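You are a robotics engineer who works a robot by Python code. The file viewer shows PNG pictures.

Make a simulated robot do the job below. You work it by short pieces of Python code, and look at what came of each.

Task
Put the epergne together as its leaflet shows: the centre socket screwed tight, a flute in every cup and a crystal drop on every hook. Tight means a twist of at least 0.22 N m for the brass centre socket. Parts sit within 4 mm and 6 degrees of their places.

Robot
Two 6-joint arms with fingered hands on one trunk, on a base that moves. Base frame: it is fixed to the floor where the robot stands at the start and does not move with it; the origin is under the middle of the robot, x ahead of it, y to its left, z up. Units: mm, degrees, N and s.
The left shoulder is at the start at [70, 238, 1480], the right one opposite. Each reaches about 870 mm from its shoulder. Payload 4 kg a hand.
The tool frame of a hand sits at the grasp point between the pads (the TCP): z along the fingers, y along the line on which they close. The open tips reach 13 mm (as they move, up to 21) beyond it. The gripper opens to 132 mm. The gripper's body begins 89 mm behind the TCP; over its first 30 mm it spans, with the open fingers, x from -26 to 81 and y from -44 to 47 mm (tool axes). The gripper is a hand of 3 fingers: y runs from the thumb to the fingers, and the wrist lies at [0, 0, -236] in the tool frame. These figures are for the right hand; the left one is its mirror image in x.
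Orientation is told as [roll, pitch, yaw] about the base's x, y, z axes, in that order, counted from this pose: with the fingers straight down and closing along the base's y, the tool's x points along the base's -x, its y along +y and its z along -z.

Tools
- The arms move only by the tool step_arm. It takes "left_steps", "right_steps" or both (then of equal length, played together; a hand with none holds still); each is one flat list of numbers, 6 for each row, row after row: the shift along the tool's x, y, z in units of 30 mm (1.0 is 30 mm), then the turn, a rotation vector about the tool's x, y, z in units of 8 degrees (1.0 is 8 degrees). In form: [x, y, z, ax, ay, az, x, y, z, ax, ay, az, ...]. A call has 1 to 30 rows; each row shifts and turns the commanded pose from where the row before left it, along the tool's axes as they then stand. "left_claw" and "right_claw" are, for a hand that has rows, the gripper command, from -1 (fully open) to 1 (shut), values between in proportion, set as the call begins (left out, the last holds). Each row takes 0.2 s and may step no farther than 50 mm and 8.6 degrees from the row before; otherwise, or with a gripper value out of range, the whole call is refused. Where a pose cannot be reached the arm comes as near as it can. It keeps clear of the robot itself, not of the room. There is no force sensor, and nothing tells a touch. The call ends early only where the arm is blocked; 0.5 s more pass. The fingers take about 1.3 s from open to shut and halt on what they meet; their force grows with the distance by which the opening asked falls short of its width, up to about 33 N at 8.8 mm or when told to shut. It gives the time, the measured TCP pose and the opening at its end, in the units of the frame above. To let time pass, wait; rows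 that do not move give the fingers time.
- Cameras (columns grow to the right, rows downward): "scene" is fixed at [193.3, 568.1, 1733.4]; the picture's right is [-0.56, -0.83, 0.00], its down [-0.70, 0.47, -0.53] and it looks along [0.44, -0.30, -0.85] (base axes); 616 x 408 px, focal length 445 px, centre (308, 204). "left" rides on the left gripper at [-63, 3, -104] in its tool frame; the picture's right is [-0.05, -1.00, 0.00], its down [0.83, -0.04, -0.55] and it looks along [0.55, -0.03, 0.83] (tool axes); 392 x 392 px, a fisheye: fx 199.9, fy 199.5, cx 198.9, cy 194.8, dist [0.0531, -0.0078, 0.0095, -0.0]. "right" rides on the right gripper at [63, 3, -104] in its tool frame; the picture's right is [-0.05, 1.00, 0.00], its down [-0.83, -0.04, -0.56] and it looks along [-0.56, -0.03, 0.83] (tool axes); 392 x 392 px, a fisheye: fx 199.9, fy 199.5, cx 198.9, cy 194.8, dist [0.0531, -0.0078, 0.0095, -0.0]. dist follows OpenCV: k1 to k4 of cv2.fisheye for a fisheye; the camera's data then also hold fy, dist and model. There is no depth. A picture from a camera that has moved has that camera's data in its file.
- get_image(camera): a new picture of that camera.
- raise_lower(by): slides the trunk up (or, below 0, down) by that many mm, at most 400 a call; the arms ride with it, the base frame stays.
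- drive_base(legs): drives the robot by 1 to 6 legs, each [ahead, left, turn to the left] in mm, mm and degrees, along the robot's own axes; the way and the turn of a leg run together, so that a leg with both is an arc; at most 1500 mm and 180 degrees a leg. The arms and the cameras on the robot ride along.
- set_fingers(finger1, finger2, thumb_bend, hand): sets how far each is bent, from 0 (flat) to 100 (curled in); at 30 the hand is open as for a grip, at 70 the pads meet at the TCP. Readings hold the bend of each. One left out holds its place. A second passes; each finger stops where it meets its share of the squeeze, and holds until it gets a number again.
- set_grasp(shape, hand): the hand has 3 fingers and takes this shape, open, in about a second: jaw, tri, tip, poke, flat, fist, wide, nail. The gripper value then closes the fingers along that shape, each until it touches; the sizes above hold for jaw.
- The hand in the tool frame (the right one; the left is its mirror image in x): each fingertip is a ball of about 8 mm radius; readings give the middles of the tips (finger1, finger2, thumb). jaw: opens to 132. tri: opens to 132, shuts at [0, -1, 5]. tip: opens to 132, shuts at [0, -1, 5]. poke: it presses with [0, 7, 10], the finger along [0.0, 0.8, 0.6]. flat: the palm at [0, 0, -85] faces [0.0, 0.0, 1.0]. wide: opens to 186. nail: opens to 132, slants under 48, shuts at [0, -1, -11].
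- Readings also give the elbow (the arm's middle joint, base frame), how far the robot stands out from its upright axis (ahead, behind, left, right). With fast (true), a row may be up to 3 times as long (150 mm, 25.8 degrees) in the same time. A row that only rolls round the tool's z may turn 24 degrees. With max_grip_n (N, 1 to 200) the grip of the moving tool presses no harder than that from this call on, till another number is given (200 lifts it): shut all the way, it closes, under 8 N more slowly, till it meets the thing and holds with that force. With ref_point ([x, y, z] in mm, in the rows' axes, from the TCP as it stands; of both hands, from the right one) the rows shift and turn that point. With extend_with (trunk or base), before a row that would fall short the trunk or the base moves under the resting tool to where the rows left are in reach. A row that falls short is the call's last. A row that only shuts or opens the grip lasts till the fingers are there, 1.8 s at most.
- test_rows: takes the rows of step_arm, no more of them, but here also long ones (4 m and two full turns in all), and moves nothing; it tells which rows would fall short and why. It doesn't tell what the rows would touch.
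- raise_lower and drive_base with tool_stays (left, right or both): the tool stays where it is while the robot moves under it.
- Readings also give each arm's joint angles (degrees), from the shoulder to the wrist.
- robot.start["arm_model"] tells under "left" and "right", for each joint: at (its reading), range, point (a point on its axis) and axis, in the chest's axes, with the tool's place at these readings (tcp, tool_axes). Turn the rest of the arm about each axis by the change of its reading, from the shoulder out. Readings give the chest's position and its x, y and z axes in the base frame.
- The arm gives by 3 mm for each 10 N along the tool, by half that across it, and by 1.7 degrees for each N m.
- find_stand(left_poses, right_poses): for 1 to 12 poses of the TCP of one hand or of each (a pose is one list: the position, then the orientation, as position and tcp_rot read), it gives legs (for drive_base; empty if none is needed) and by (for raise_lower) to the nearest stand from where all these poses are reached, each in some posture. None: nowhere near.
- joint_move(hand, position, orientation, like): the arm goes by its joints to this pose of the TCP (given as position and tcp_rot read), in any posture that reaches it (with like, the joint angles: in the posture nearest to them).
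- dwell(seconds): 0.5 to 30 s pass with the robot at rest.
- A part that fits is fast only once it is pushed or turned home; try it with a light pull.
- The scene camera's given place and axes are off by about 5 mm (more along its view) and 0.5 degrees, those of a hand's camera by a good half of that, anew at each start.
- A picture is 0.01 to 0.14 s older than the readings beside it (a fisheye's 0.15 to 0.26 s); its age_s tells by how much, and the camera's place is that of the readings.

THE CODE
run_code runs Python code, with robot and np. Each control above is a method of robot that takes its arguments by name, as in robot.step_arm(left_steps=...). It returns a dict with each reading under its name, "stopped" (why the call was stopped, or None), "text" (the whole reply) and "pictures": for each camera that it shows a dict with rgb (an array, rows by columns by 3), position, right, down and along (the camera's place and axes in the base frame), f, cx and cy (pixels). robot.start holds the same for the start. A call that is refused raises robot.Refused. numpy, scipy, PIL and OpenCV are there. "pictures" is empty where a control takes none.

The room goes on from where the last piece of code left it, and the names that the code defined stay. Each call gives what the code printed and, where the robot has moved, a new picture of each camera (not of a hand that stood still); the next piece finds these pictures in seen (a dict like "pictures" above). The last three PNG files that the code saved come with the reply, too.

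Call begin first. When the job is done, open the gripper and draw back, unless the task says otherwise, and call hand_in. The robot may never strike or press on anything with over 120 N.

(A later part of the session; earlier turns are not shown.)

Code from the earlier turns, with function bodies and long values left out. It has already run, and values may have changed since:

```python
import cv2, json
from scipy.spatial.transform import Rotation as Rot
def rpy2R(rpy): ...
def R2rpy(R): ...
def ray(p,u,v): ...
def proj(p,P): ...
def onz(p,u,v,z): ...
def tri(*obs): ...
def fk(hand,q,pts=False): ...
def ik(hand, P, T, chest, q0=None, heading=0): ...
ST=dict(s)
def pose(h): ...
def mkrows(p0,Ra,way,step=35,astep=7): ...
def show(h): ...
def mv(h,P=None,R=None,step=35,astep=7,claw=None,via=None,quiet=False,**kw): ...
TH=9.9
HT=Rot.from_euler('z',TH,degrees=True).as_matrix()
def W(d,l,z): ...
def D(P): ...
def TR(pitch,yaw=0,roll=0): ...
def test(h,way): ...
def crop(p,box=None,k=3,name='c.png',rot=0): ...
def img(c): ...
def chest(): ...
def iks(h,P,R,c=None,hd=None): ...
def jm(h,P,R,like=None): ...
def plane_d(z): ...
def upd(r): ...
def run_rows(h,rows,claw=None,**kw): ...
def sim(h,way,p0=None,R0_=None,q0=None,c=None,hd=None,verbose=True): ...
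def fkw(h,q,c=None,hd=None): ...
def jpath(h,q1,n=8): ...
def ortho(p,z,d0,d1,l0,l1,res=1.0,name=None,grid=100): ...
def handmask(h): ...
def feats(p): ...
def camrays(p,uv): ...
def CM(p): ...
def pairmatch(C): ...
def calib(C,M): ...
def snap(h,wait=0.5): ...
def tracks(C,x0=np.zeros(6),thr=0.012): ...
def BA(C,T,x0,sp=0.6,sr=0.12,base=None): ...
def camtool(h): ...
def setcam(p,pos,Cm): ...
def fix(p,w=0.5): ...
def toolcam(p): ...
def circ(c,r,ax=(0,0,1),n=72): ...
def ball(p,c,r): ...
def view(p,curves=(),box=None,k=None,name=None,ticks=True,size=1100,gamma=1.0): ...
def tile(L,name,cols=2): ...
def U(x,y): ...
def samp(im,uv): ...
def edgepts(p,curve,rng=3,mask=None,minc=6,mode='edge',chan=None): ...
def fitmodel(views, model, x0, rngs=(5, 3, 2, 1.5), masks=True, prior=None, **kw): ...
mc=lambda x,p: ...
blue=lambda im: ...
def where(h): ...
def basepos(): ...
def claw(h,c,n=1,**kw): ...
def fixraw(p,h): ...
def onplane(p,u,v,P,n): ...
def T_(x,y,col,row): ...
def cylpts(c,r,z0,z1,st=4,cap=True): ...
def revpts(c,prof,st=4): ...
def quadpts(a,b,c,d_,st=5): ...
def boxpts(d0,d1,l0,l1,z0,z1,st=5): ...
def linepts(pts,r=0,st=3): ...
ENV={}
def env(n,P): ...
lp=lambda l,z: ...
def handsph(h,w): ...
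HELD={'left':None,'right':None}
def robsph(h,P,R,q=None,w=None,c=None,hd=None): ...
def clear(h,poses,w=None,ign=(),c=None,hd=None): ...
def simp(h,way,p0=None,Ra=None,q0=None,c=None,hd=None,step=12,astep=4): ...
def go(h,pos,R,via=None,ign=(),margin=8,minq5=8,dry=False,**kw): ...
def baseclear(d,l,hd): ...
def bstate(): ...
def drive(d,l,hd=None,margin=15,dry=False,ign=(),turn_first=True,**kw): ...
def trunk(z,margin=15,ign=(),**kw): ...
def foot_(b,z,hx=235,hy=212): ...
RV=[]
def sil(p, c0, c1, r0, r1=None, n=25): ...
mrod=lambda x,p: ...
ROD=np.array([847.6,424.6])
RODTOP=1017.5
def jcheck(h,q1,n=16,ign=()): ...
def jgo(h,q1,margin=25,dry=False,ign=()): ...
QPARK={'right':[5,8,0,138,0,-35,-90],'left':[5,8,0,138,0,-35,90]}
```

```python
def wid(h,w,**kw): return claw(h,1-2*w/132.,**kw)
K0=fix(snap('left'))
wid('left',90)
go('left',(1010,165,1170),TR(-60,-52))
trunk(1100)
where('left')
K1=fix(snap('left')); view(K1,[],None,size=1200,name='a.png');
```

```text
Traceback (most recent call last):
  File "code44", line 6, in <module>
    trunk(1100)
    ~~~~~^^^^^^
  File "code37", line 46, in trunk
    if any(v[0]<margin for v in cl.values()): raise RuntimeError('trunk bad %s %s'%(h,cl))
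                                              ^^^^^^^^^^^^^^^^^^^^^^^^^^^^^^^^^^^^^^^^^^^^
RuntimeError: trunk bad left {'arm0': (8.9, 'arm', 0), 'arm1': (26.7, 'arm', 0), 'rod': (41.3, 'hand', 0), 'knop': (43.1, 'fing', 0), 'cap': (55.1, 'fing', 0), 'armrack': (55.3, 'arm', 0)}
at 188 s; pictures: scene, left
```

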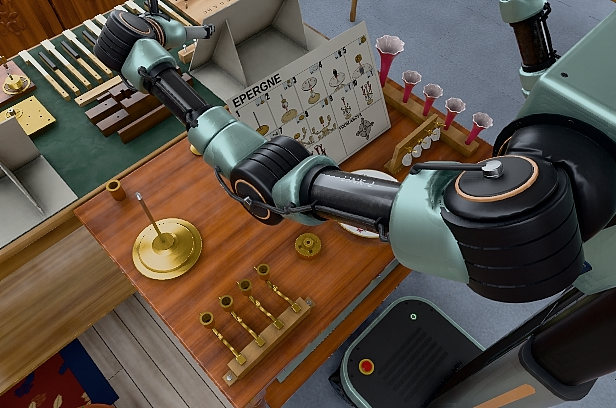

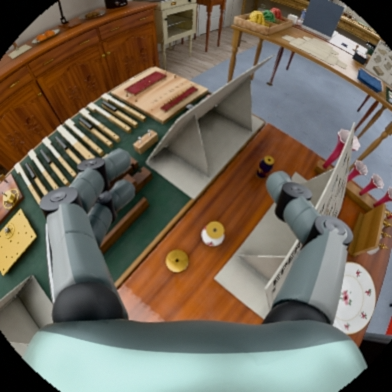

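```python
trunk(1150)
where('left')
K1=fix(snap('left')); 
for pit in(-62,-58,-54):
  for yaw in(-45,-50,-55):
    for bz in(1100,1130,1160):
        c=W(232,31,bz); q,e=ik('left',W(1018,82,808),TR(pit,yaw),c,[52,-3,0,38,51,-59,22],TH)
        if e<1: print(pit,yaw,bz,q.round(0),{k:v[0] for k,v in clear('left',[(W(1018,82,808),TR(pit,yaw),q)],w=90,c=c,hd=TH,ign=('table','knop','bench','cap')).items()})
tile([view(K1,[],None,size=780),view(K1,[],(*proj(K1,W(1020,80,815)),45),size=780),view(RV[3],[],(*proj(RV[3],W(1020,80,815)),25),size=780),view(K0,[],(*proj(K0,W(1020,80,815)),25),size=780)],'a.png')
```

```text
base d 230 l 31 heading 0.1 chest z 1149
left dlz [1007.4  166.5  917.7] rpy [  0.2 -60.3 -52.2] w 88.5 q [52.1, 6.4, 0.0, 54.2, 53.8, -71.0, 32.5]
-62 -45 1100 [ 47.  -4.   0.  51.  44. -54.  35.] {'arm0': 15.5, 'leaflet': 15.7, 'armrack': 32.0, 'hub': 33.4}
-62 -45 1130 [ 47.  -4.   0.  45.  47. -51.  30.] {'leaflet': 15.7, 'arm0': 29.2, 'hub': 53.7}
-62 -45 1160 [ 48.  -4.   0.  38.  52. -47.  23.] {'leaflet': 15.7, 'arm0': 48.1}
-62 -50 1100 [ 51.  -3.   0.  44.  50. -57.  28.] {'arm0': 16.8, 'leaflet': 20.2, 'armrack': 49.8, 'hub': 50.6, 'arm1': 60.0}
-62 -50 1130 [ 52.  -3.   0.  37.  54. -53.  22.] {'leaflet': 20.2, 'arm0': 36.0}
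-62 -50 1160 [ 54.  -2.   0.  26.  59. -49.  13.] {'leaflet': 20.2}
-62 -55 1100 [ 56.  -1.   0.  34.  56. -59.  19.] {'leaflet': 20.1, 'arm0': 29.0}
-62 -55 1130 [ 59.  -1.   0.  23.  60. -54.  11.] {'leaflet': 20.1, 'arm0': 59.7}
-58 -45 1100 [ 49.  -5.   0.  50.  39. -57.  38.] {'leaflet': 9.5, 'arm0': 24.3, 'hub': 40.8, 'armrack': 42.1}
-58 -45 1130 [ 49.  -4.   0.  45.  42. -53.  34.] {'leaflet': 9.5, 'arm0': 38.6}
-58 -45 1160 [ 50.  -4.   0.  37.  46. -49.  28.] {'leaflet': 9.5, 'arm0': 58.9}
-58 -50 1100 [ 53.  -3.   0.  43.  45. -59.  31.] {'leaflet': 22.7, 'arm0': 27.2, 'hub': 57.8, 'armrack': 59.9}
-58 -50 1130 [ 53.  -3.   0.  37.  48. -55.  26.] {'leaflet': 22.7, 'arm0': 46.3}
-58 -50 1160 [ 56.  -3.   0.  27.  53. -50.  18.] {'leaflet': 22.7}
-58 -55 1100 [ 58.  -2.   0.  33.  50. -60.  23.] {'leaflet': 22.3, 'arm0': 40.4}
-58 -55 1130 [ 61.  -2.   0.  23.  54. -55.  15.] {'leaflet': 22.3}
-54 -45 1100 [ 51.  -5.   0.  48.  35. -60.  41.] {'leaflet': 3.3, 'arm0': 33.6, 'hub': 50.0, 'armrack': 54.4}
-54 -45 1130 [ 51.  -5.   0.  43.  37. -56.  37.] {'leaflet': 3.3, 'arm0': 49.8}
-54 -45 1160 [ 52.  -5.   0.  36.  40. -51.  32.] {'leaflet': 3.3}
-54 -50 1100 [ 55.  -4.   0.  41.  40. -61.  34.] {'leaflet': 18.8, 'arm0': 37.6}
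-54 -50 1130 [ 55.  -4.   0.  35.  43. -57.  29.] {'leaflet': 18.8, 'arm0': 58.7}
-54 -50 1160 [ 58.  -4.   0.  25.  47. -51.  23.] {'leaflet': 18.4}
-54 -55 1100 [ 60.  -3.   0.  31.  46. -62.  26.] {'leaflet': 24.7, 'arm0': 52.6}
-54 -55 1130 [ 63.  -3.   0.  20.  49. -56.  19.] {'leaflet': 24.7}
at 192 s; pictures: scene, right, left, a.png
```

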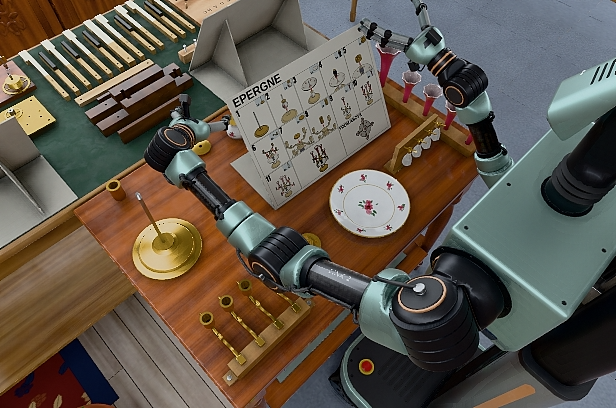

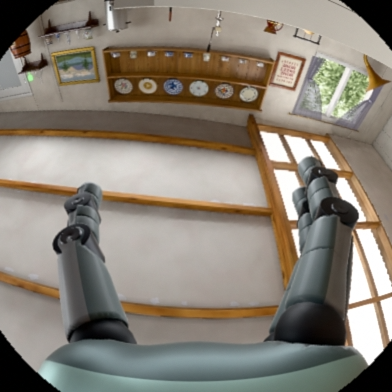

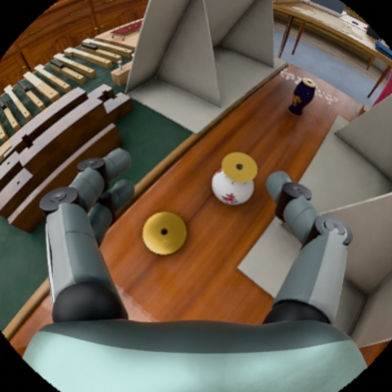

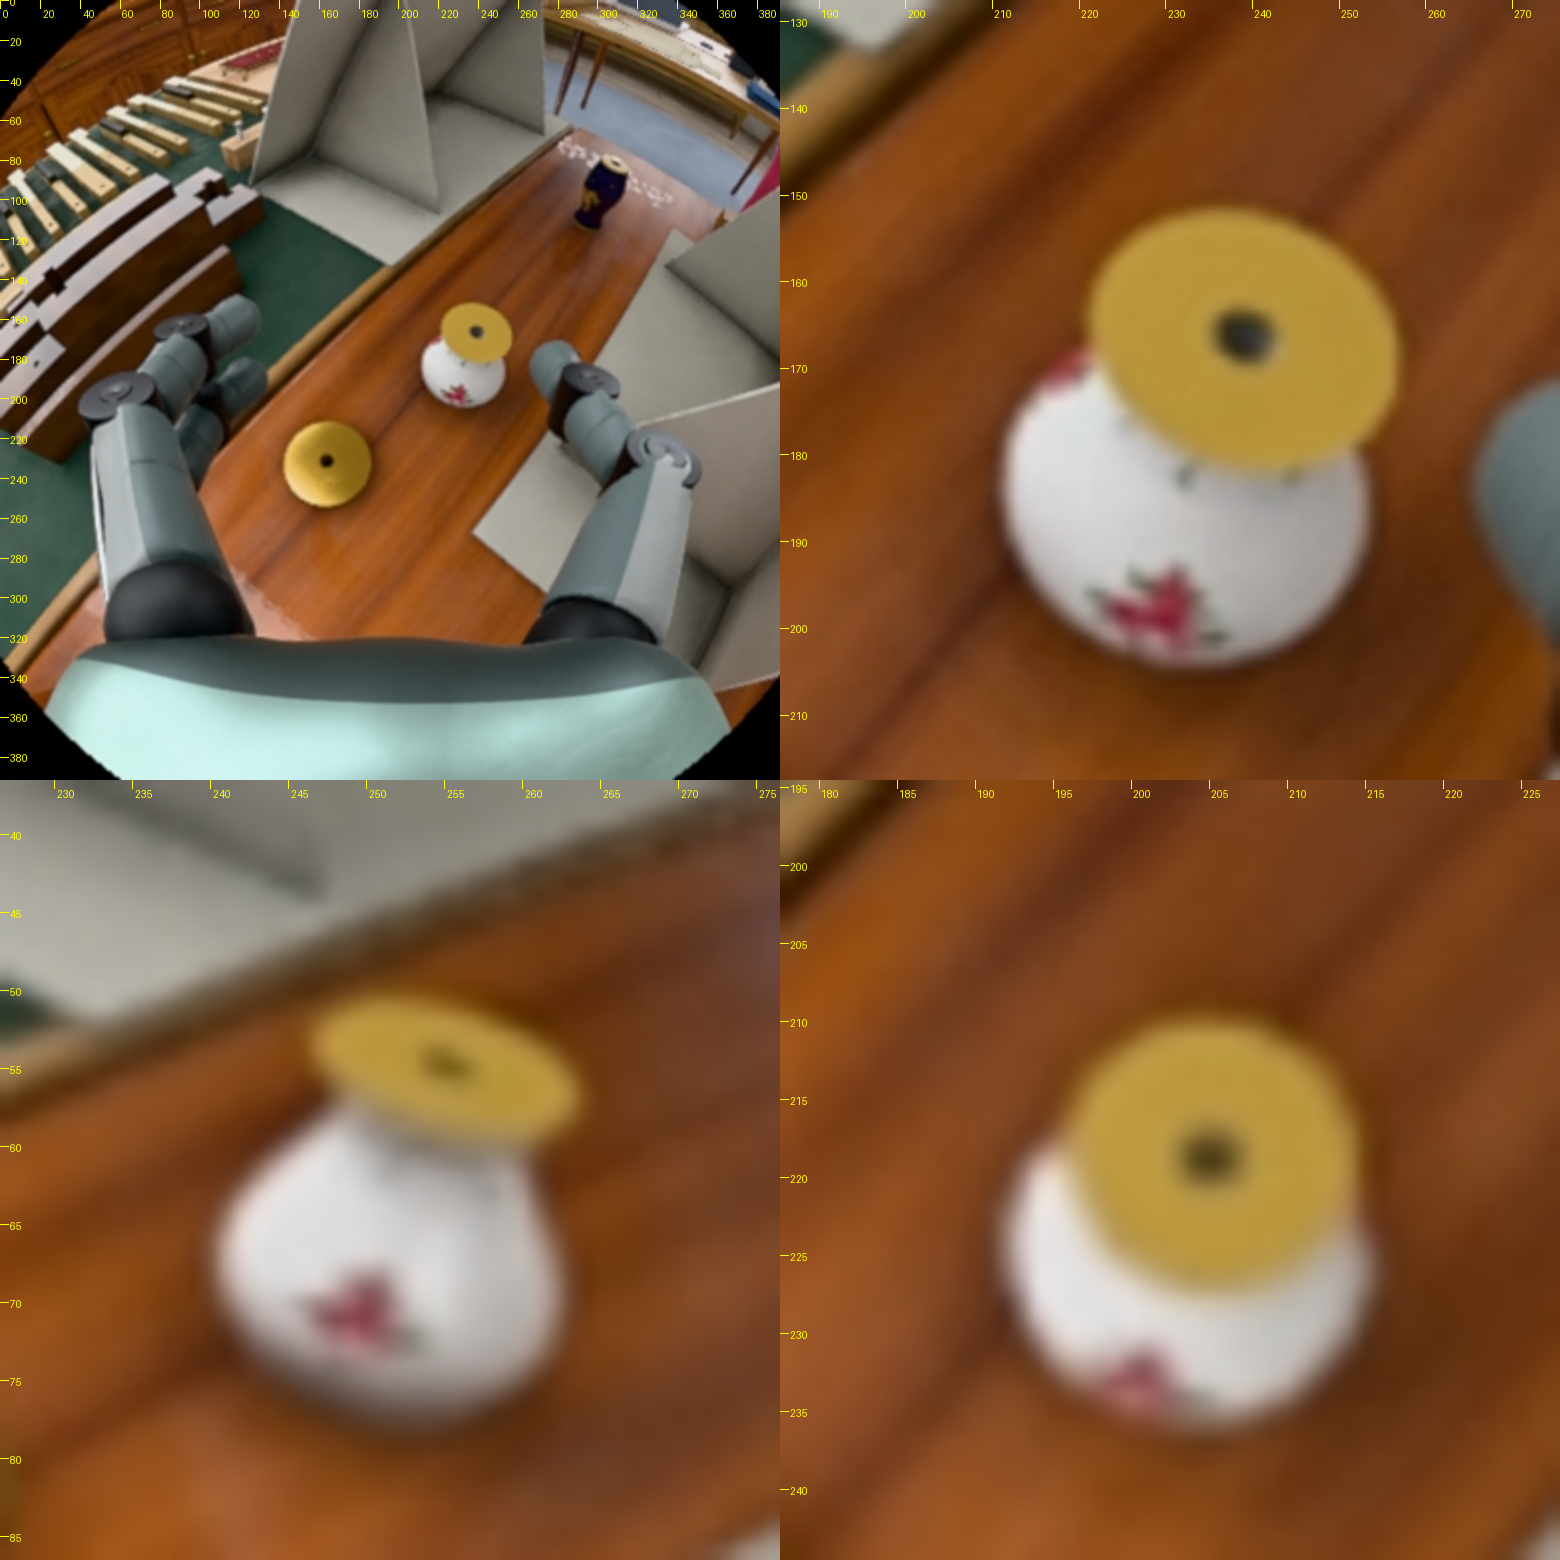

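```python
X_,e=tri((K1,239,166.3),(K0,205,218.7),(RV[3],255.2,54.8)); kt=D(X_); print(kt,e)
env('knop',revpts([kt[0],kt[1],780],[(18,0),(28,22),(14,55),(22,kt[2]-780),(0,kt[2]-780)]))
trunk(1130)
go('left',(985,125,850),TR(-62,-51))
K2=fix(snap('left'))
yel=lambda im:im[...,1]-0.9*im[...,2]
xk=fitmodel([K0,K1,K2,RV[3]],mc,[*kt,21],rngs=(3,2,1.5))
from scipy.interpolate import PchipInterpolator
def revsil(p,base,ax,zs,rs,n=40,zr=None):
    f=PchipInterpolator(zs,rs); z=np.linspace(*(zr or (zs[0],zs[-1])),n); r=f(z); dr=f(z,1)
    ax=np.array(ax,float)/np.linalg.norm(ax); v=p['position']-base; h=v@ax; u=v-h*ax; dist=np.linalg.norm(u); u/=dist; s_=np.cross(ax,u)
    k=np.clip((r+dr*(h-z))/dist,-0.999,0.999)
    C=base+z[:,None]*ax
    return [C+r[:,None]*(k[:,None]*u+sg*np.sqrt(1-k*k)[:,None]*s_) for sg in(1,-1)]
kb=W(xk[0],xk[1],780)
tile([view(p,mc(xk,p)+[circ(kb+[0,0,z],r) for z,r in((0,18),(20,27),(30,27))],(*proj(p,kb+[0,0,35]),s_),size=780) for p,s_ in((K2,55),(K1,45),(RV[3],25),(K0,25))],'a.png')
```

```text
[1013.45   83.28  840.95] [0.58 0.3  0.31]
base d 230 l 31 heading 0.1 chest z 1129
Traceback (most recent call last):
  File "code46", line 5, in <module>
    go('left',(985,125,850),TR(-62,-51))
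    ~~^^^^^^^^^^^^^^^^^^^^^^^^^^^^^^^^^^
  File "code36", line 99, in go
    if E.max()>2 or np.abs(Q[:,5]).min()<minq5 or dq>35 or bad: raise RuntimeError('plan bad: '+msg+' min %s max %s'%(Q.min(0),Q.max(0)))
                                                                ^^^^^^^^^^^^^^^^^^^^^^^^^^^^^^^^^^^^^^^^^^^^^^^^^^^^^^^^^^^^^^^^^^^^^^^^^
RuntimeError: plan bad: err 0.0 minq5 65 dq 2 qend [ 43.   2.   0.  61.  52. -65.  32.] clear {'arm0': (2.3, 'arm', 5), 'leaflet': (14.6, 'fing', 5)} min [ 42.93   2.17   0.    53.91  51.74 -69.75  31.92] max [ 51.1    5.87   0.    60.58  53.82 -65.46  32.51]
at 193 s; pictures: scene, right, left
```

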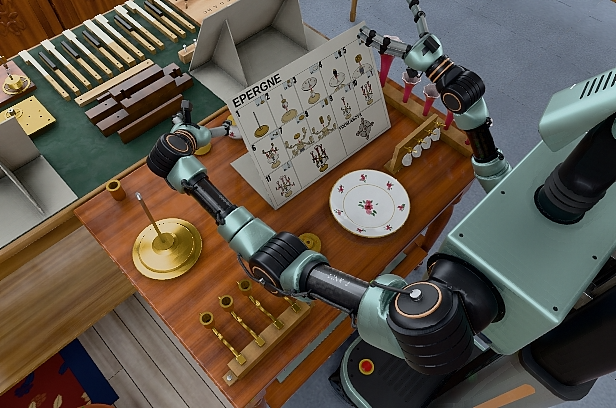

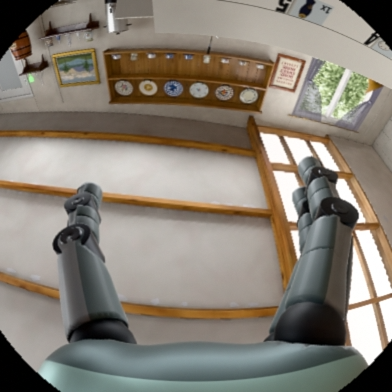

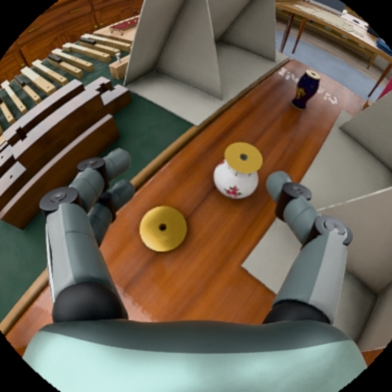

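```python
trunk(1165)
go('left',(1005,110,870),TR(-62,-51),margin=12)
K2=fix(snap('left'))
xk=fitmodel([K0,K1,K2,RV[3]],mc,[*kt,21],rngs=(3,2,1.5))
from scipy.interpolate import PchipInterpolator
def revsil(p,base,ax,zs,rs,n=40,zr=None):
    f=PchipInterpolator(zs,rs); z=np.linspace(*(zr or (zs[0],zs[-1])),n); r=f(z); dr=f(z,1)
    ax=np.array(ax,float)/np.linalg.norm(ax); v=p['position']-base; h=v@ax; u=v-h*ax; dist=np.linalg.norm(u); u/=dist; s_=np.cross(ax,u)
    k=np.clip((r+dr*(h-z))/dist,-0.999,0.999)
    C=base+z[:,None]*ax
    return [C+r[:,None]*(k[:,None]*u+sg*np.sqrt(1-k*k)[:,None]*s_) for sg in(1,-1)]
kb=W(xk[0],xk[1],780)
KP=[(0,18),(8,24),(16,26.5),(24,25.5),(32,22),(40,17),(48,13)]
tile([view(p,mc(xk,p)+[circ(kb+[0,0,z],r) for z,r in KP],(*proj(p,kb+[0,0,35]),s_),size=780) for p,s_ in((K2,50),(RV[5],22),(RV[3],22),(RV[4],22))],'a.png')
```

```text
base d 230 l 31 heading 0.1 chest z 1164
fit [1013.34   83.79  840.78   21.02] sd [0.15 0.26 0.37 0.09] n 338 med 0.33
at 196 s; pictures: scene, right, left, a.png
```

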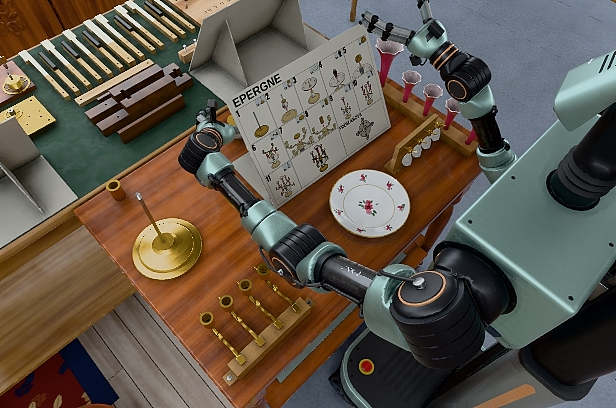

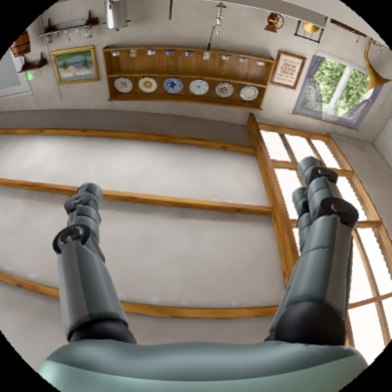

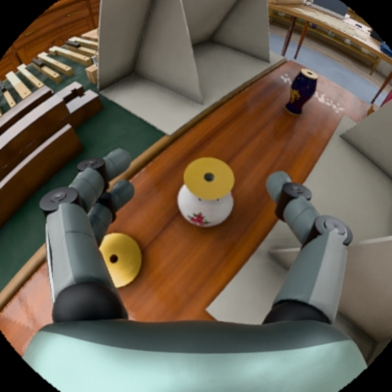

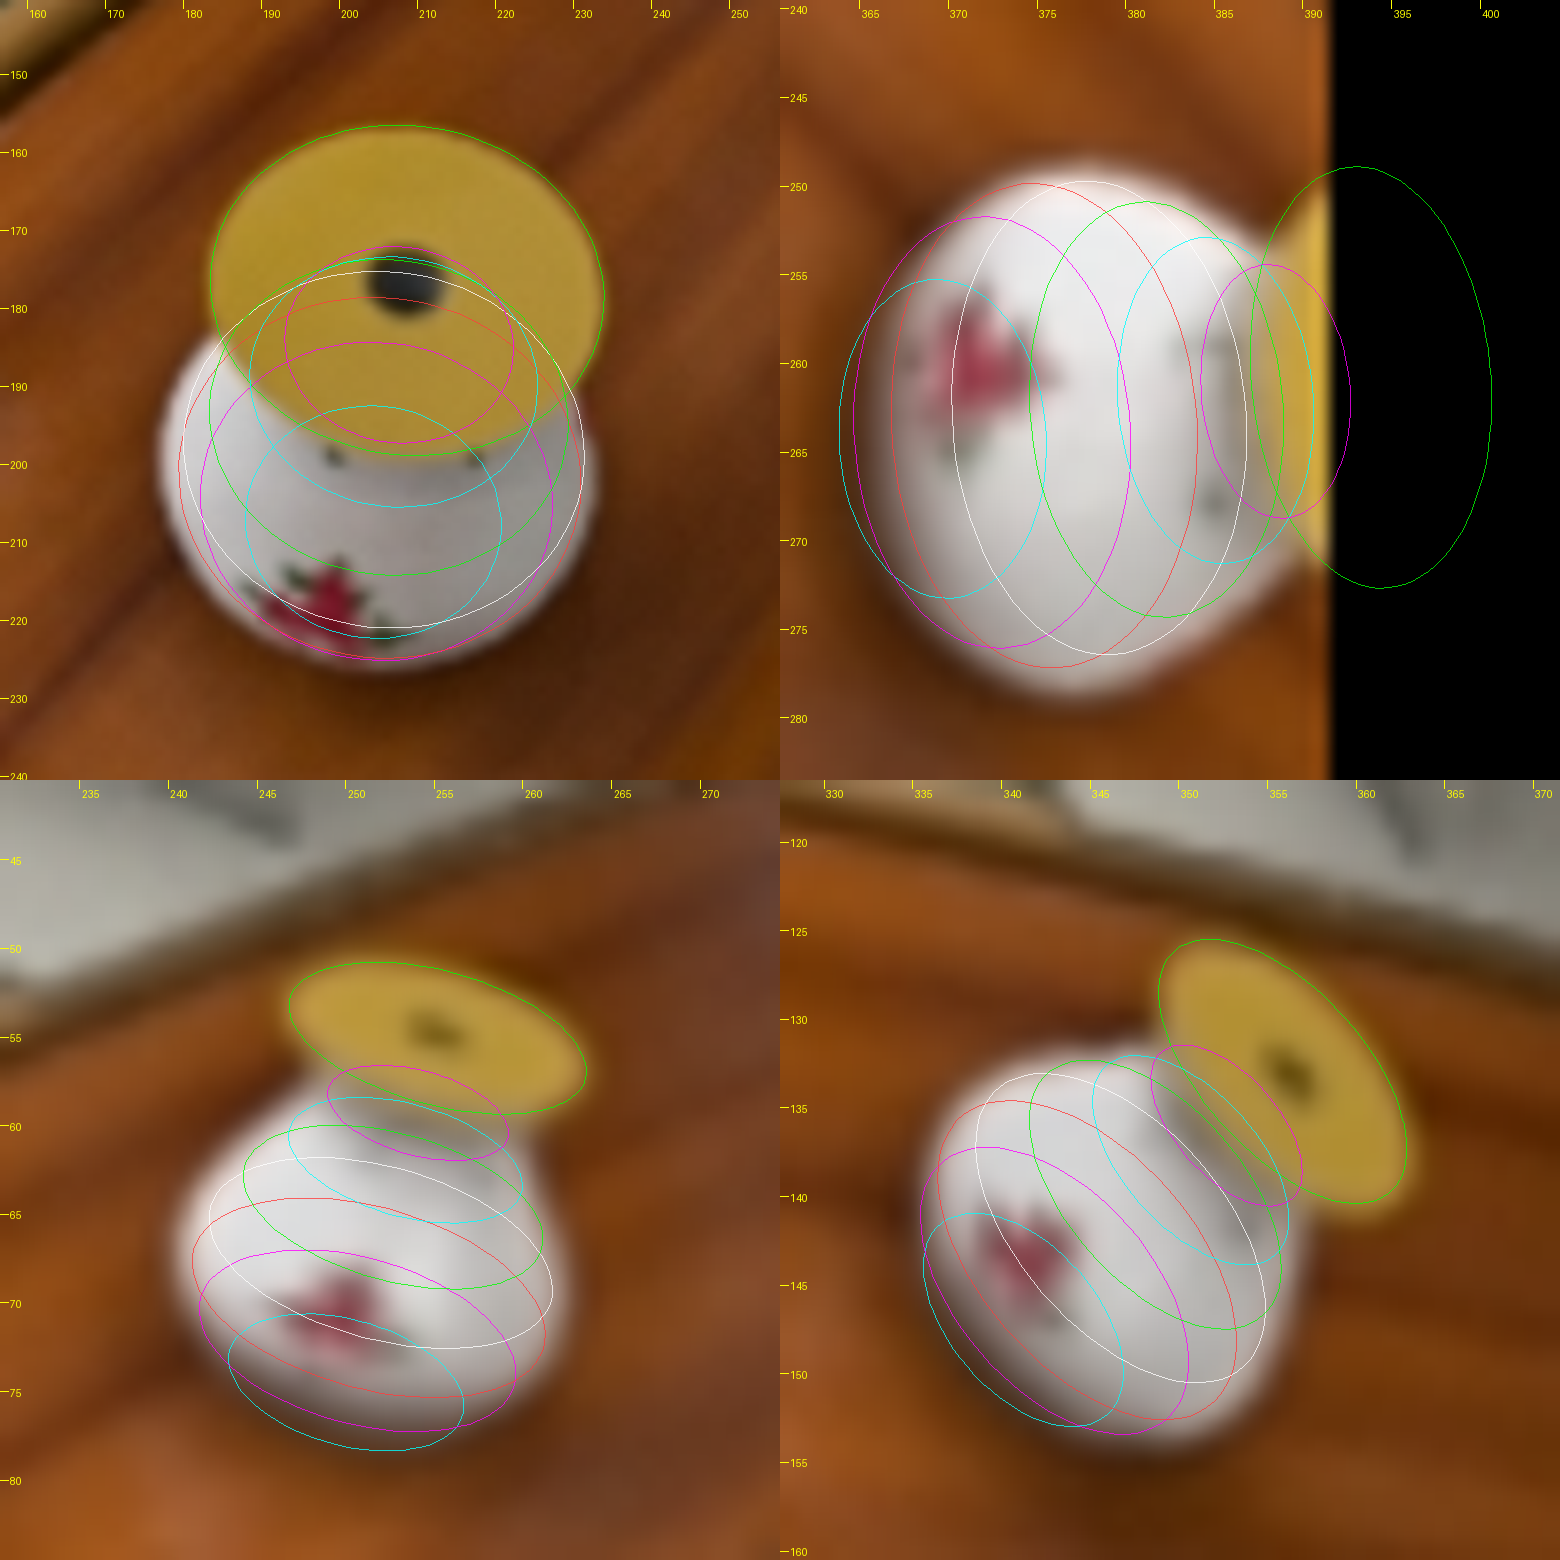

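```python
KPROF=[(18,0),(24.5,8),(27.5,16),(28,21),(27,26),(24,32),(19,40),(15,48),(21,61),(0,61)]
env('knop',revpts([xk[0],xk[1],780],KPROF))
def tcp_for(tip,R): return np.array(tip,float)-D(R[:,2])*4.7
def settle(h,pos,R,tol=0.7,n=2,**kw):
    # closed-loop touch-up using both pose sources
    for i in range(n):
        p=fix(snap(h)); e=W(*pos)-p['P']; er=Rot.from_matrix(R@p['R'].T).as_rotvec()
        if np.linalg.norm(e)<tol and np.degrees(np.linalg.norm(er))<0.3: return p
        nudge(h,D(e),np.degrees(D(er)),**kw)
    return fix(snap(h))
def nudge(h,dp,dr=(0,0,0),step=10,astep=3,about=None,**kw):
    # relative move in table axes (mm, deg); about: table-frame point to rotate about
    p,R=pose(h); dR=Rot.from_rotvec(HT@np.radians(dr)).as_matrix(); p1=p+W(*dp)
    if about is not None: c=W(*about); p1=dR@(p-c)+c+W(*dp)
    return run_rows(h,mkrows(p,R,[(p1,dR@R)],step,astep),**kw)
Rk=TR(-62,-51); pk=tcp_for([xk[0],xk[1],804.5],Rk)
go('left',pk+[0,0,45],Rk,margin=10,step=15)
go('left',pk,Rk,margin=3,step=10)
K3=settle('left',pk,Rk); print(D(K3['P'])-pk)
view(K3,mc(xk,0)+[circ(kb+[0,0,21],28)],(90,90,310,280),name='a.png');
```

```text
[1.58 0.85 0.76]
at 201 s; pictures: scene, left, a.png
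```

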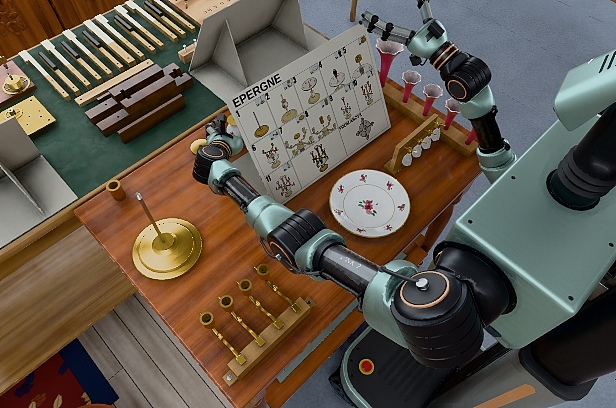

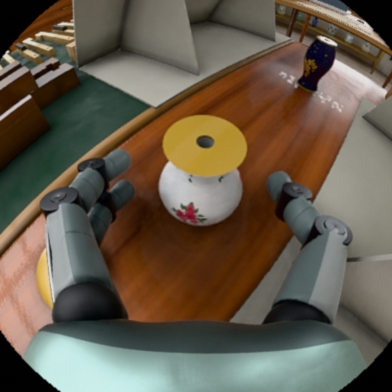

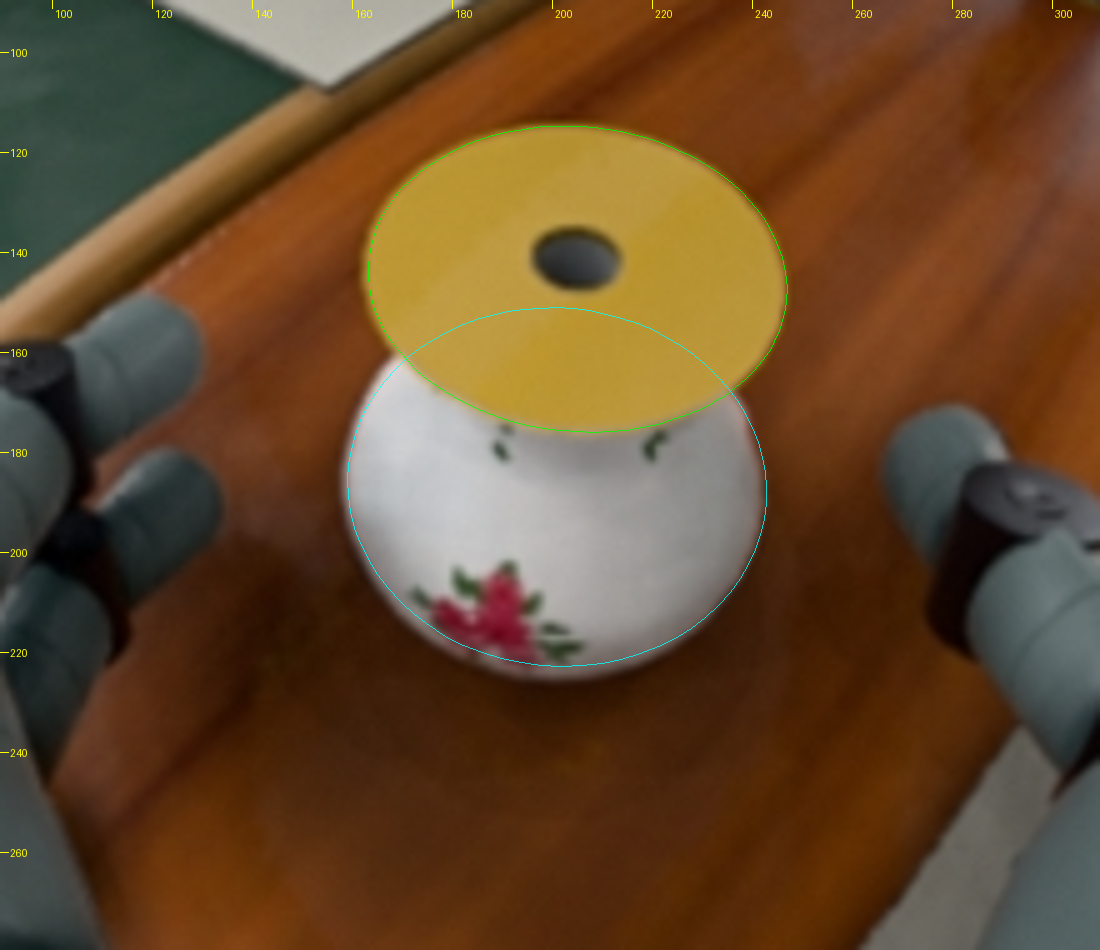

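```python
def knoppos(p):
    x=fitmodel([p],lambda x,p:[circ(W(x[0],x[1],x[2]),21.1,n=90),circ(W(x[0],x[1],x[2]),4.5,n=30)],xk[:3],rngs=(4,2,1.5)); return p['P']-W(*x)
import io,contextlib
def quiet(f,*a,**k):
    with contextlib.redirect_stdout(io.StringIO()): return f(*a,**k)
prev=quiet(knoppos,K3); pp=K3['P']
for dp in[(0,0,0),(-1,0,0),(-0.5,0,0),(0,-1,0),(0,0.5,0),(0,0,2),(0,0,-2),(0,0,-0.5),(0,0,0)]:
    nudge('left',dp); p=fix(snap('left')); v=quiet(knoppos,p); print(dp,'vision',D(v-prev),'reading',D(p['P']-pp),'rel',D(v)); prev=v;pp=p['P']
print('want',pk-xk[:3])
```

```text
(0, 0, 0) vision [ 0.07 -0.19  0.1 ] reading [-0.01 -0.05  0.  ] rel [ -1.21   3.69 -33.3 ]
(-1, 0, 0) vision [-1.46  0.45  0.25] reading [-2.06 -0.24 -0.37] rel [ -2.67   4.14 -33.05]
(-0.5, 0, 0) vision [ 0.04  0.08 -0.05] reading [ 0.01  0.05 -0.  ] rel [ -2.63   4.22 -33.1 ]
(0, -1, 0) vision [-0.41 -1.02 -0.6 ] reading [-0.22 -1.25 -0.22] rel [ -3.04   3.2  -33.69]
(0, 0.5, 0) vision [0.03 0.07 0.05] reading [0.01 0.05 0.05] rel [ -3.01   3.26 -33.65]
(0, 0, 2) vision [ 0.24 -0.11  1.39] reading [ 0.64 -0.78  0.47] rel [ -2.77   3.15 -32.26]
(0, 0, -2) vision [-0.49  0.36 -1.53] reading [-1.01  0.83 -0.79] rel [ -3.26   3.5  -33.79]
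(0, 0, -0.5) vision [0.02 0.16 0.05] reading [0.12 0.09 0.05] rel [ -3.24   3.66 -33.74]
(0, 0, 0) vision [-0.03 -0.08 -0.01] reading [-0.02 -0.1   0.  ] rel [ -3.27   3.59 -33.75]
want [ -2.61   3.23 -34.08]
at 209 s; pictures: scene
```

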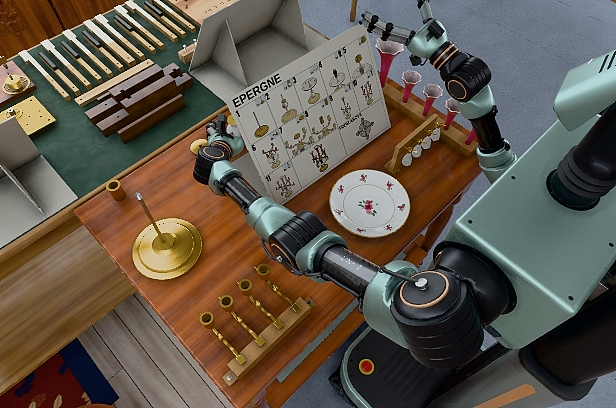

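```python
def grab(h,f): 
    r=claw(h,1,max_grip_n=f); upd(robot.dwell(seconds=0.5)); print('width',ST[h+'_width'],ST[h+'_bend'],ST[h+'_fingertips'])
Kpre=fix(snap('left'))
wid('left',66); grab('left',15)
K4=fix(snap('left'))
nudge('left',(0,0,25),step=6)
K5=fix(snap('left'))
def axis_from(a,b,base=(0,0,1)):
    base=np.array(base,float); u=np.cross(base,[0,1,0.]);u/=np.linalg.norm(u);v=np.cross(base,u); ax=base+np.tan(np.radians(a))*u+np.tan(np.radians(b))*v; return ax/np.linalg.norm(ax)
tile([view(p,[circ(p['P']+(W(*xk[:3])-Kpre['P']),21.1)],(120,90,280,250),size=700) for p in(K4,K5)],'a.png')
```

```text
width 43.7 [58.0, 56.0, 56.0] [[-11.0, 27.4, 4.8], [11.5, 30.6, 5.1], [0.5, -30.9, 4.3]]
at 215 s; pictures: scene, left, a.png
```

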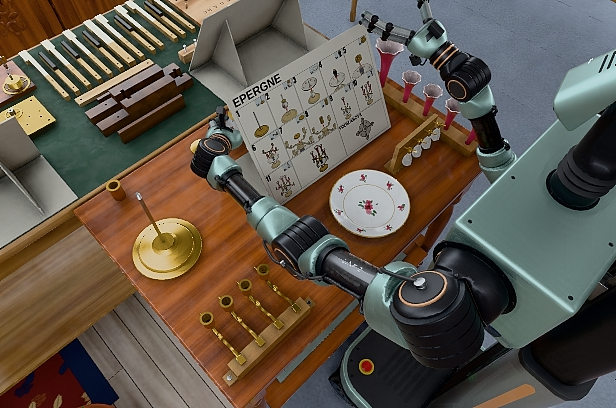

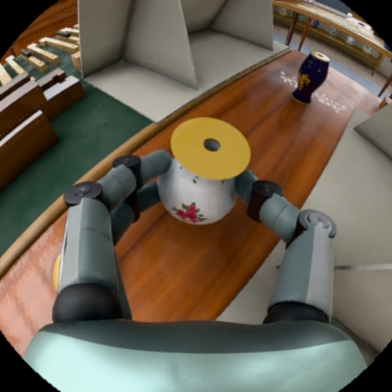

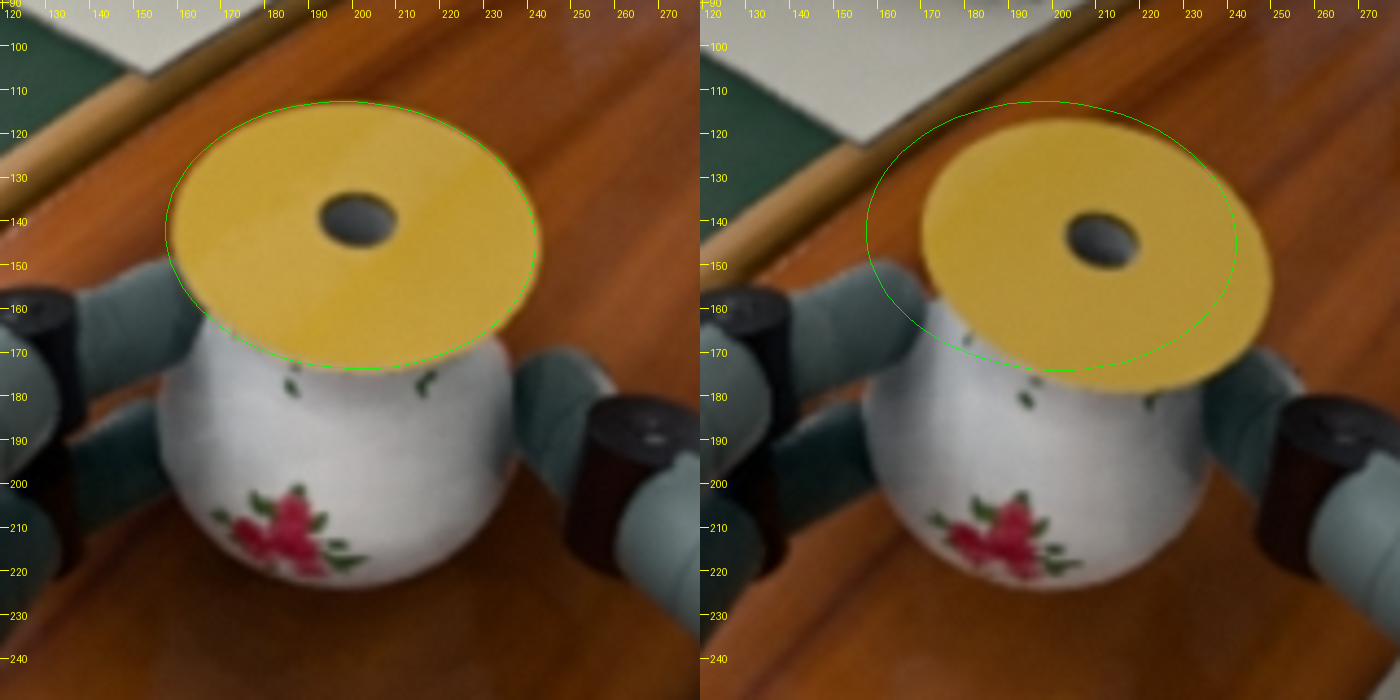

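```python
def mknop(x,p):
    ax=W(*axis_from(x[3],x[4])); c=W(*x[:3]); return [circ(c,21.1,ax,n=90),circ(c,4.5,ax,n=30)]
def fitknop(p,u,v,dist=92):
    o,d=ray(p,u,v); x=fitmodel([p],mknop,[*D(o+d*dist),0,0],rngs=(6,4,2,1.5)); ax=axis_from(x[3],x[4]); print('axis',ax.round(3),'bottom',x[:3]-61*ax); return x
x5=fitknop(K5,210.5,144.5,97); print(ST['left_width'],ST['left_fingertips'],D(K5['P']))
nudge('left',(0,0,-18),step=5)
K6=fix(snap('left')); x6=fitknop(K6,210.5,144.5,97); print(ST['left_width'],ST['left_fingertips'],D(K6['P']))
view(K6,mknop(x6,0),(120,90,280,250),size=700,name='a.png');
```

```text
fit [1008.16   79.32  861.97    6.29    4.  ] sd [0.1  0.15 0.2  0.31 0.31] n 122 med 0.10
axis [-0.11 -0.07  0.99] bottom [1014.82   83.55  801.48]
41.6 [[-12.2, 25.1, 4.7], [11.5, 30.6, 5.1], [0.2, -29.8, 4.0]] [1008.93   86.3   831.69]
fit [1009.39   79.54  841.93    6.35    4.04] sd [0.1  0.15 0.2  0.31 0.31] n 122 med 0.11
axis [-0.11 -0.07  0.99] bottom [1016.12   83.82  781.45]
41.6 [[-12.2, 25.1, 4.7], [11.5, 30.6, 5.1], [0.2, -29.8, 4.0]] [1010.22   86.56  811.67]
at 217 s; pictures: scene, left, a.png
```

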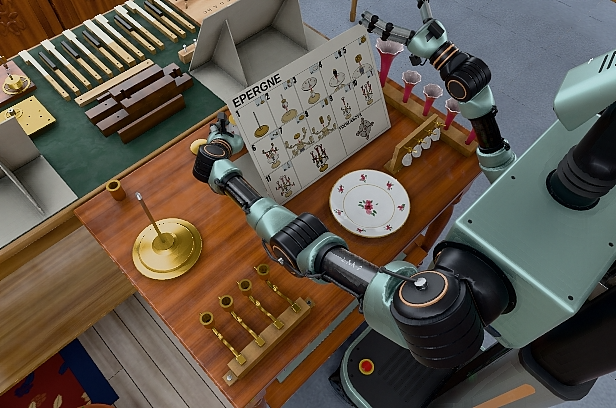

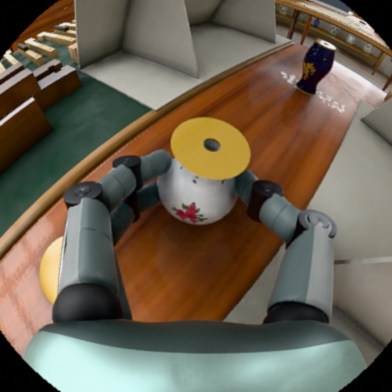

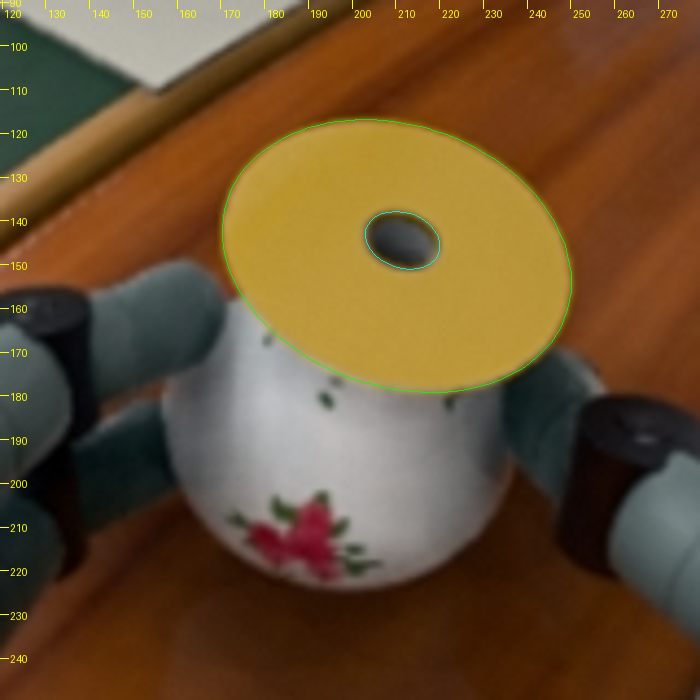

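```python
def intool(p,x):
    return p['R'].T@(W(*x[:3])-p['P']), p['R'].T@W(*axis_from(x[3],x[4]))
print(intool(K5,x5),intool(K6,x6))
nudge('left',(0,0,6),step=6)
P_,R_=pose('left')
run_rows('left',mkrows(P_,R_,[(P_+[0,0,25],R_),(P_,R_)]*3,30))
upd(robot.dwell(seconds=5))
K7=fix(snap('left')); x7=fitknop(K7,210.5,144.5,97); print(intool(K7,x7),ST['left_width'])
```

```text
(array([-29.02,  -5.15,  -9.89]), array([-0.87, -0.13, -0.48])) (array([-29.01,  -5.16,  -9.88]), array([-0.87, -0.13, -0.48]))
fit [1009.9    79.36  849.06    6.38    4.08] sd [0.1  0.16 0.2  0.31 0.31] n 122 med 0.09
axis [-0.11 -0.07  0.99] bottom [1016.66   83.68  788.59]
(array([-28.95,  -5.23,  -9.78]), array([-0.87, -0.13, -0.48])) 41.6
at 225 s; pictures: scene, left
```

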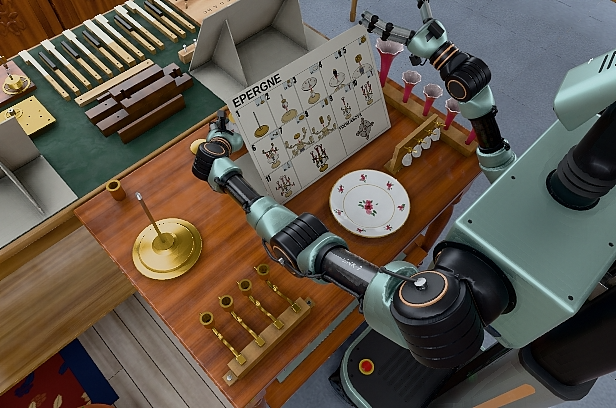

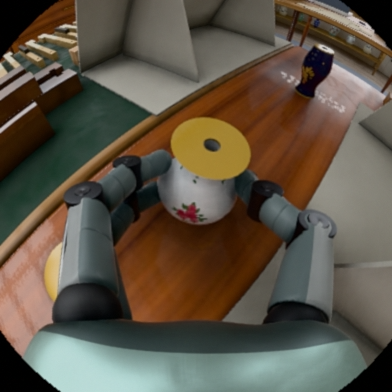

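```python
OT,OA=intool(K7,x7)
del ENV['knop']
HELD['left']=np.array([[*(OT-OA*40),28],[*(OT-OA*12),22]])
go('left',(1005,110,880),Rk,margin=8,step=15,ign=('table',))
go('left',(1010,165,930),Rk,margin=12,step=15)
trunk(1400)
def upright(a_tool,R):
    # smallest rotation of R that makes a_tool vertical
    v=R@a_tool; w=np.cross(v,[0,0,1.]); s_=np.linalg.norm(w)
    return Rot.from_rotvec(w/max(s_,1e-12)*np.arctan2(s_,v[2])).as_matrix()@R
def at(pt_tool,target,R): return np.array(target,float)-D(R@pt_tool)
def scan(h,poses,stands,w=None,ign=(),q0=None):
    for (bd,bl,bh,bz) in stands:
        c=W(bd,bl,bz)+Rot.from_euler('z',bh+TH,degrees=True).apply([3,0,0]); q=q0 or [10,10,0,80,0,-50,90 if h=='left' else -90]; out=[];E=[]
        for P,R in poses:
            q,e=ik(h,W(*P),R,c,q,bh+TH); out.append((W(*P),R,q));E.append(e)
        print((bd,bl,bh,bz),'err %.0f'%max(E),out[0][2].round(0),out[-1][2].round(0),'minq5 %.0f'%min(abs(o[2][5]) for o in out),{k:v[:2] for k,v in clear(h,out,w=w,ign=ign,c=c,hd=bh+TH).items() if v[0]<45})
for yaw in(0,20):
    Ri=upright(OA,TR(-62,yaw)); print(yaw)
    scan('left',[(at(OT-61*OA,[*ROD,z],Ri),Ri) for z in np.linspace(1030,820,8)],[(230,31,0,z) for z in(1250,1320,1400)],ign=('rod','foot'))
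```

```text
base d 230 l 31 heading 0.1 chest z 1400
0
(230, 31, 0, 1250) err 0 [  6.  57.   0. 117.  41. -52. 122.] [ -3.  32.   0.  95.  35. -31.  96.] minq5 31 {'table': (33.1, 'held')}
(230, 31, 0, 1320) err 0 [  0.  49.   0. 112.  35. -45. 117.] [ -1.  26.   0.  82.  44. -22.  78.] minq5 22 {'table': (33.1, 'held')}
(230, 31, 0, 1400) err 0 [ -2.  39.   0. 104.  33. -37. 106.] [  5.  20.   0.  62.  79. -15.  35.] minq5 15 {'table': (33.1, 'held')}
20
(230, 31, 0, 1250) err 0 [ 13.  33.   0. 121.   9. -75. 128.] [ -1.  19.   0.  99.  -6. -41. 128.] minq5 41 {'table': (33.1, 'held')}
(230, 31, 0, 1320) err 0 [  6.  29.   0. 117.   4. -64. 128.] [ -0.  16.   0.  87. -12. -29. 131.] minq5 29 {'table': (33.1, 'held')}
(230, 31, 0, 1400) err 0 [  1.  23.   0. 108.  -2. -51. 128.] [  4.  12.   0.  67. -29. -14. 145.] minq5 14 {'table': (33.1, 'held')}
at 232 s; pictures: scene, right, left
```

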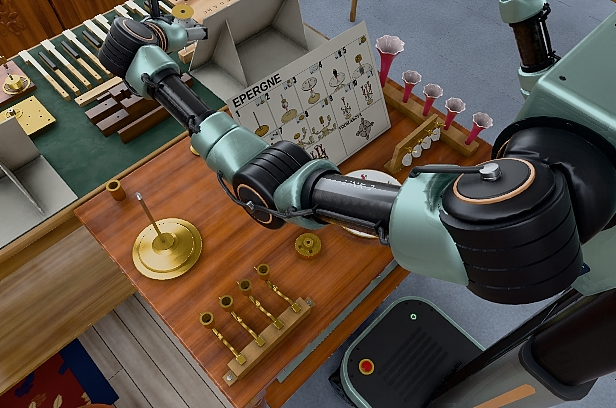

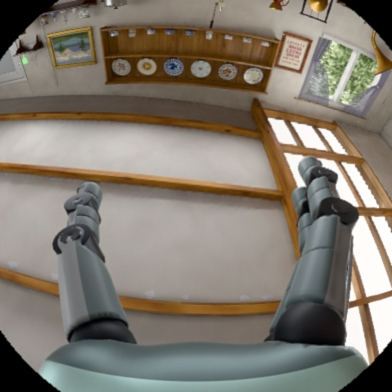

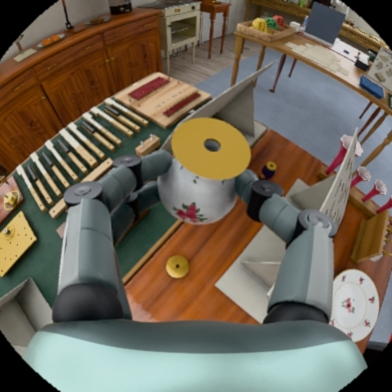

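```python
Ri=upright(OA,TR(-62,20)); OB=OT-61*OA
go('left',at(OB,[*ROD,1110],Ri),Ri,step=25,astep=5)
trunk(1320,tool_stays='left')
go('left',at(OB,[*ROD,1032],Ri),Ri,step=15,margin=3)
def held_knop(p):
    c=D(p['P']+p['R']@OT); a=D(p['R']@OA); x=quiet(fitmodel,[p],mknop,[*c,-np.degrees(np.arctan2(a[0],a[2])),-np.degrees(np.arctan2(a[1],a[2]))],rngs=(5,3,2,1.5)); return x
K8=fix(snap('left')); x8=held_knop(K8); print(x8,intool(K8,x8))
mfoot=lambda x,p:[circ(W(x[0],x[1],785.5),80.9,n=120)]
m=handmask('left').copy(); cv2.circle(m,(200,185),48,0,-1); cv2.circle(m,(210,148),45,0,-1); cv2.fillPoly(m,[np.array([(60,180),(160,140),(260,165),(340,210),(340,330),(265,312),(262,215),(140,215),(135,312),(50,320)])],0); K8['mask']=m
xf8=fitmodel([K8],mfoot,ROD,rngs=(4,2,1.5),chan=lambda im:im[...,1]-0.6*im[...,0])
view(K8,mknop(x8,0)+mfoot(xf8,0)+mrod([*xf8,4],K8),(100,100,300,330),name='a.png');
```

```text
base d 230 l 31 heading 0.1 chest z 1324
[ 850.5   424.15 1090.89   -0.96   -0.  ] (array([-28.74,  -5.72,  -8.9 ]), array([-0.87, -0.14, -0.47]))
fit [847.01 425.2 ] sd [0.2 0.2] n 72 med 0.14
at 240 s; pictures: scene, right, left, a.png
```

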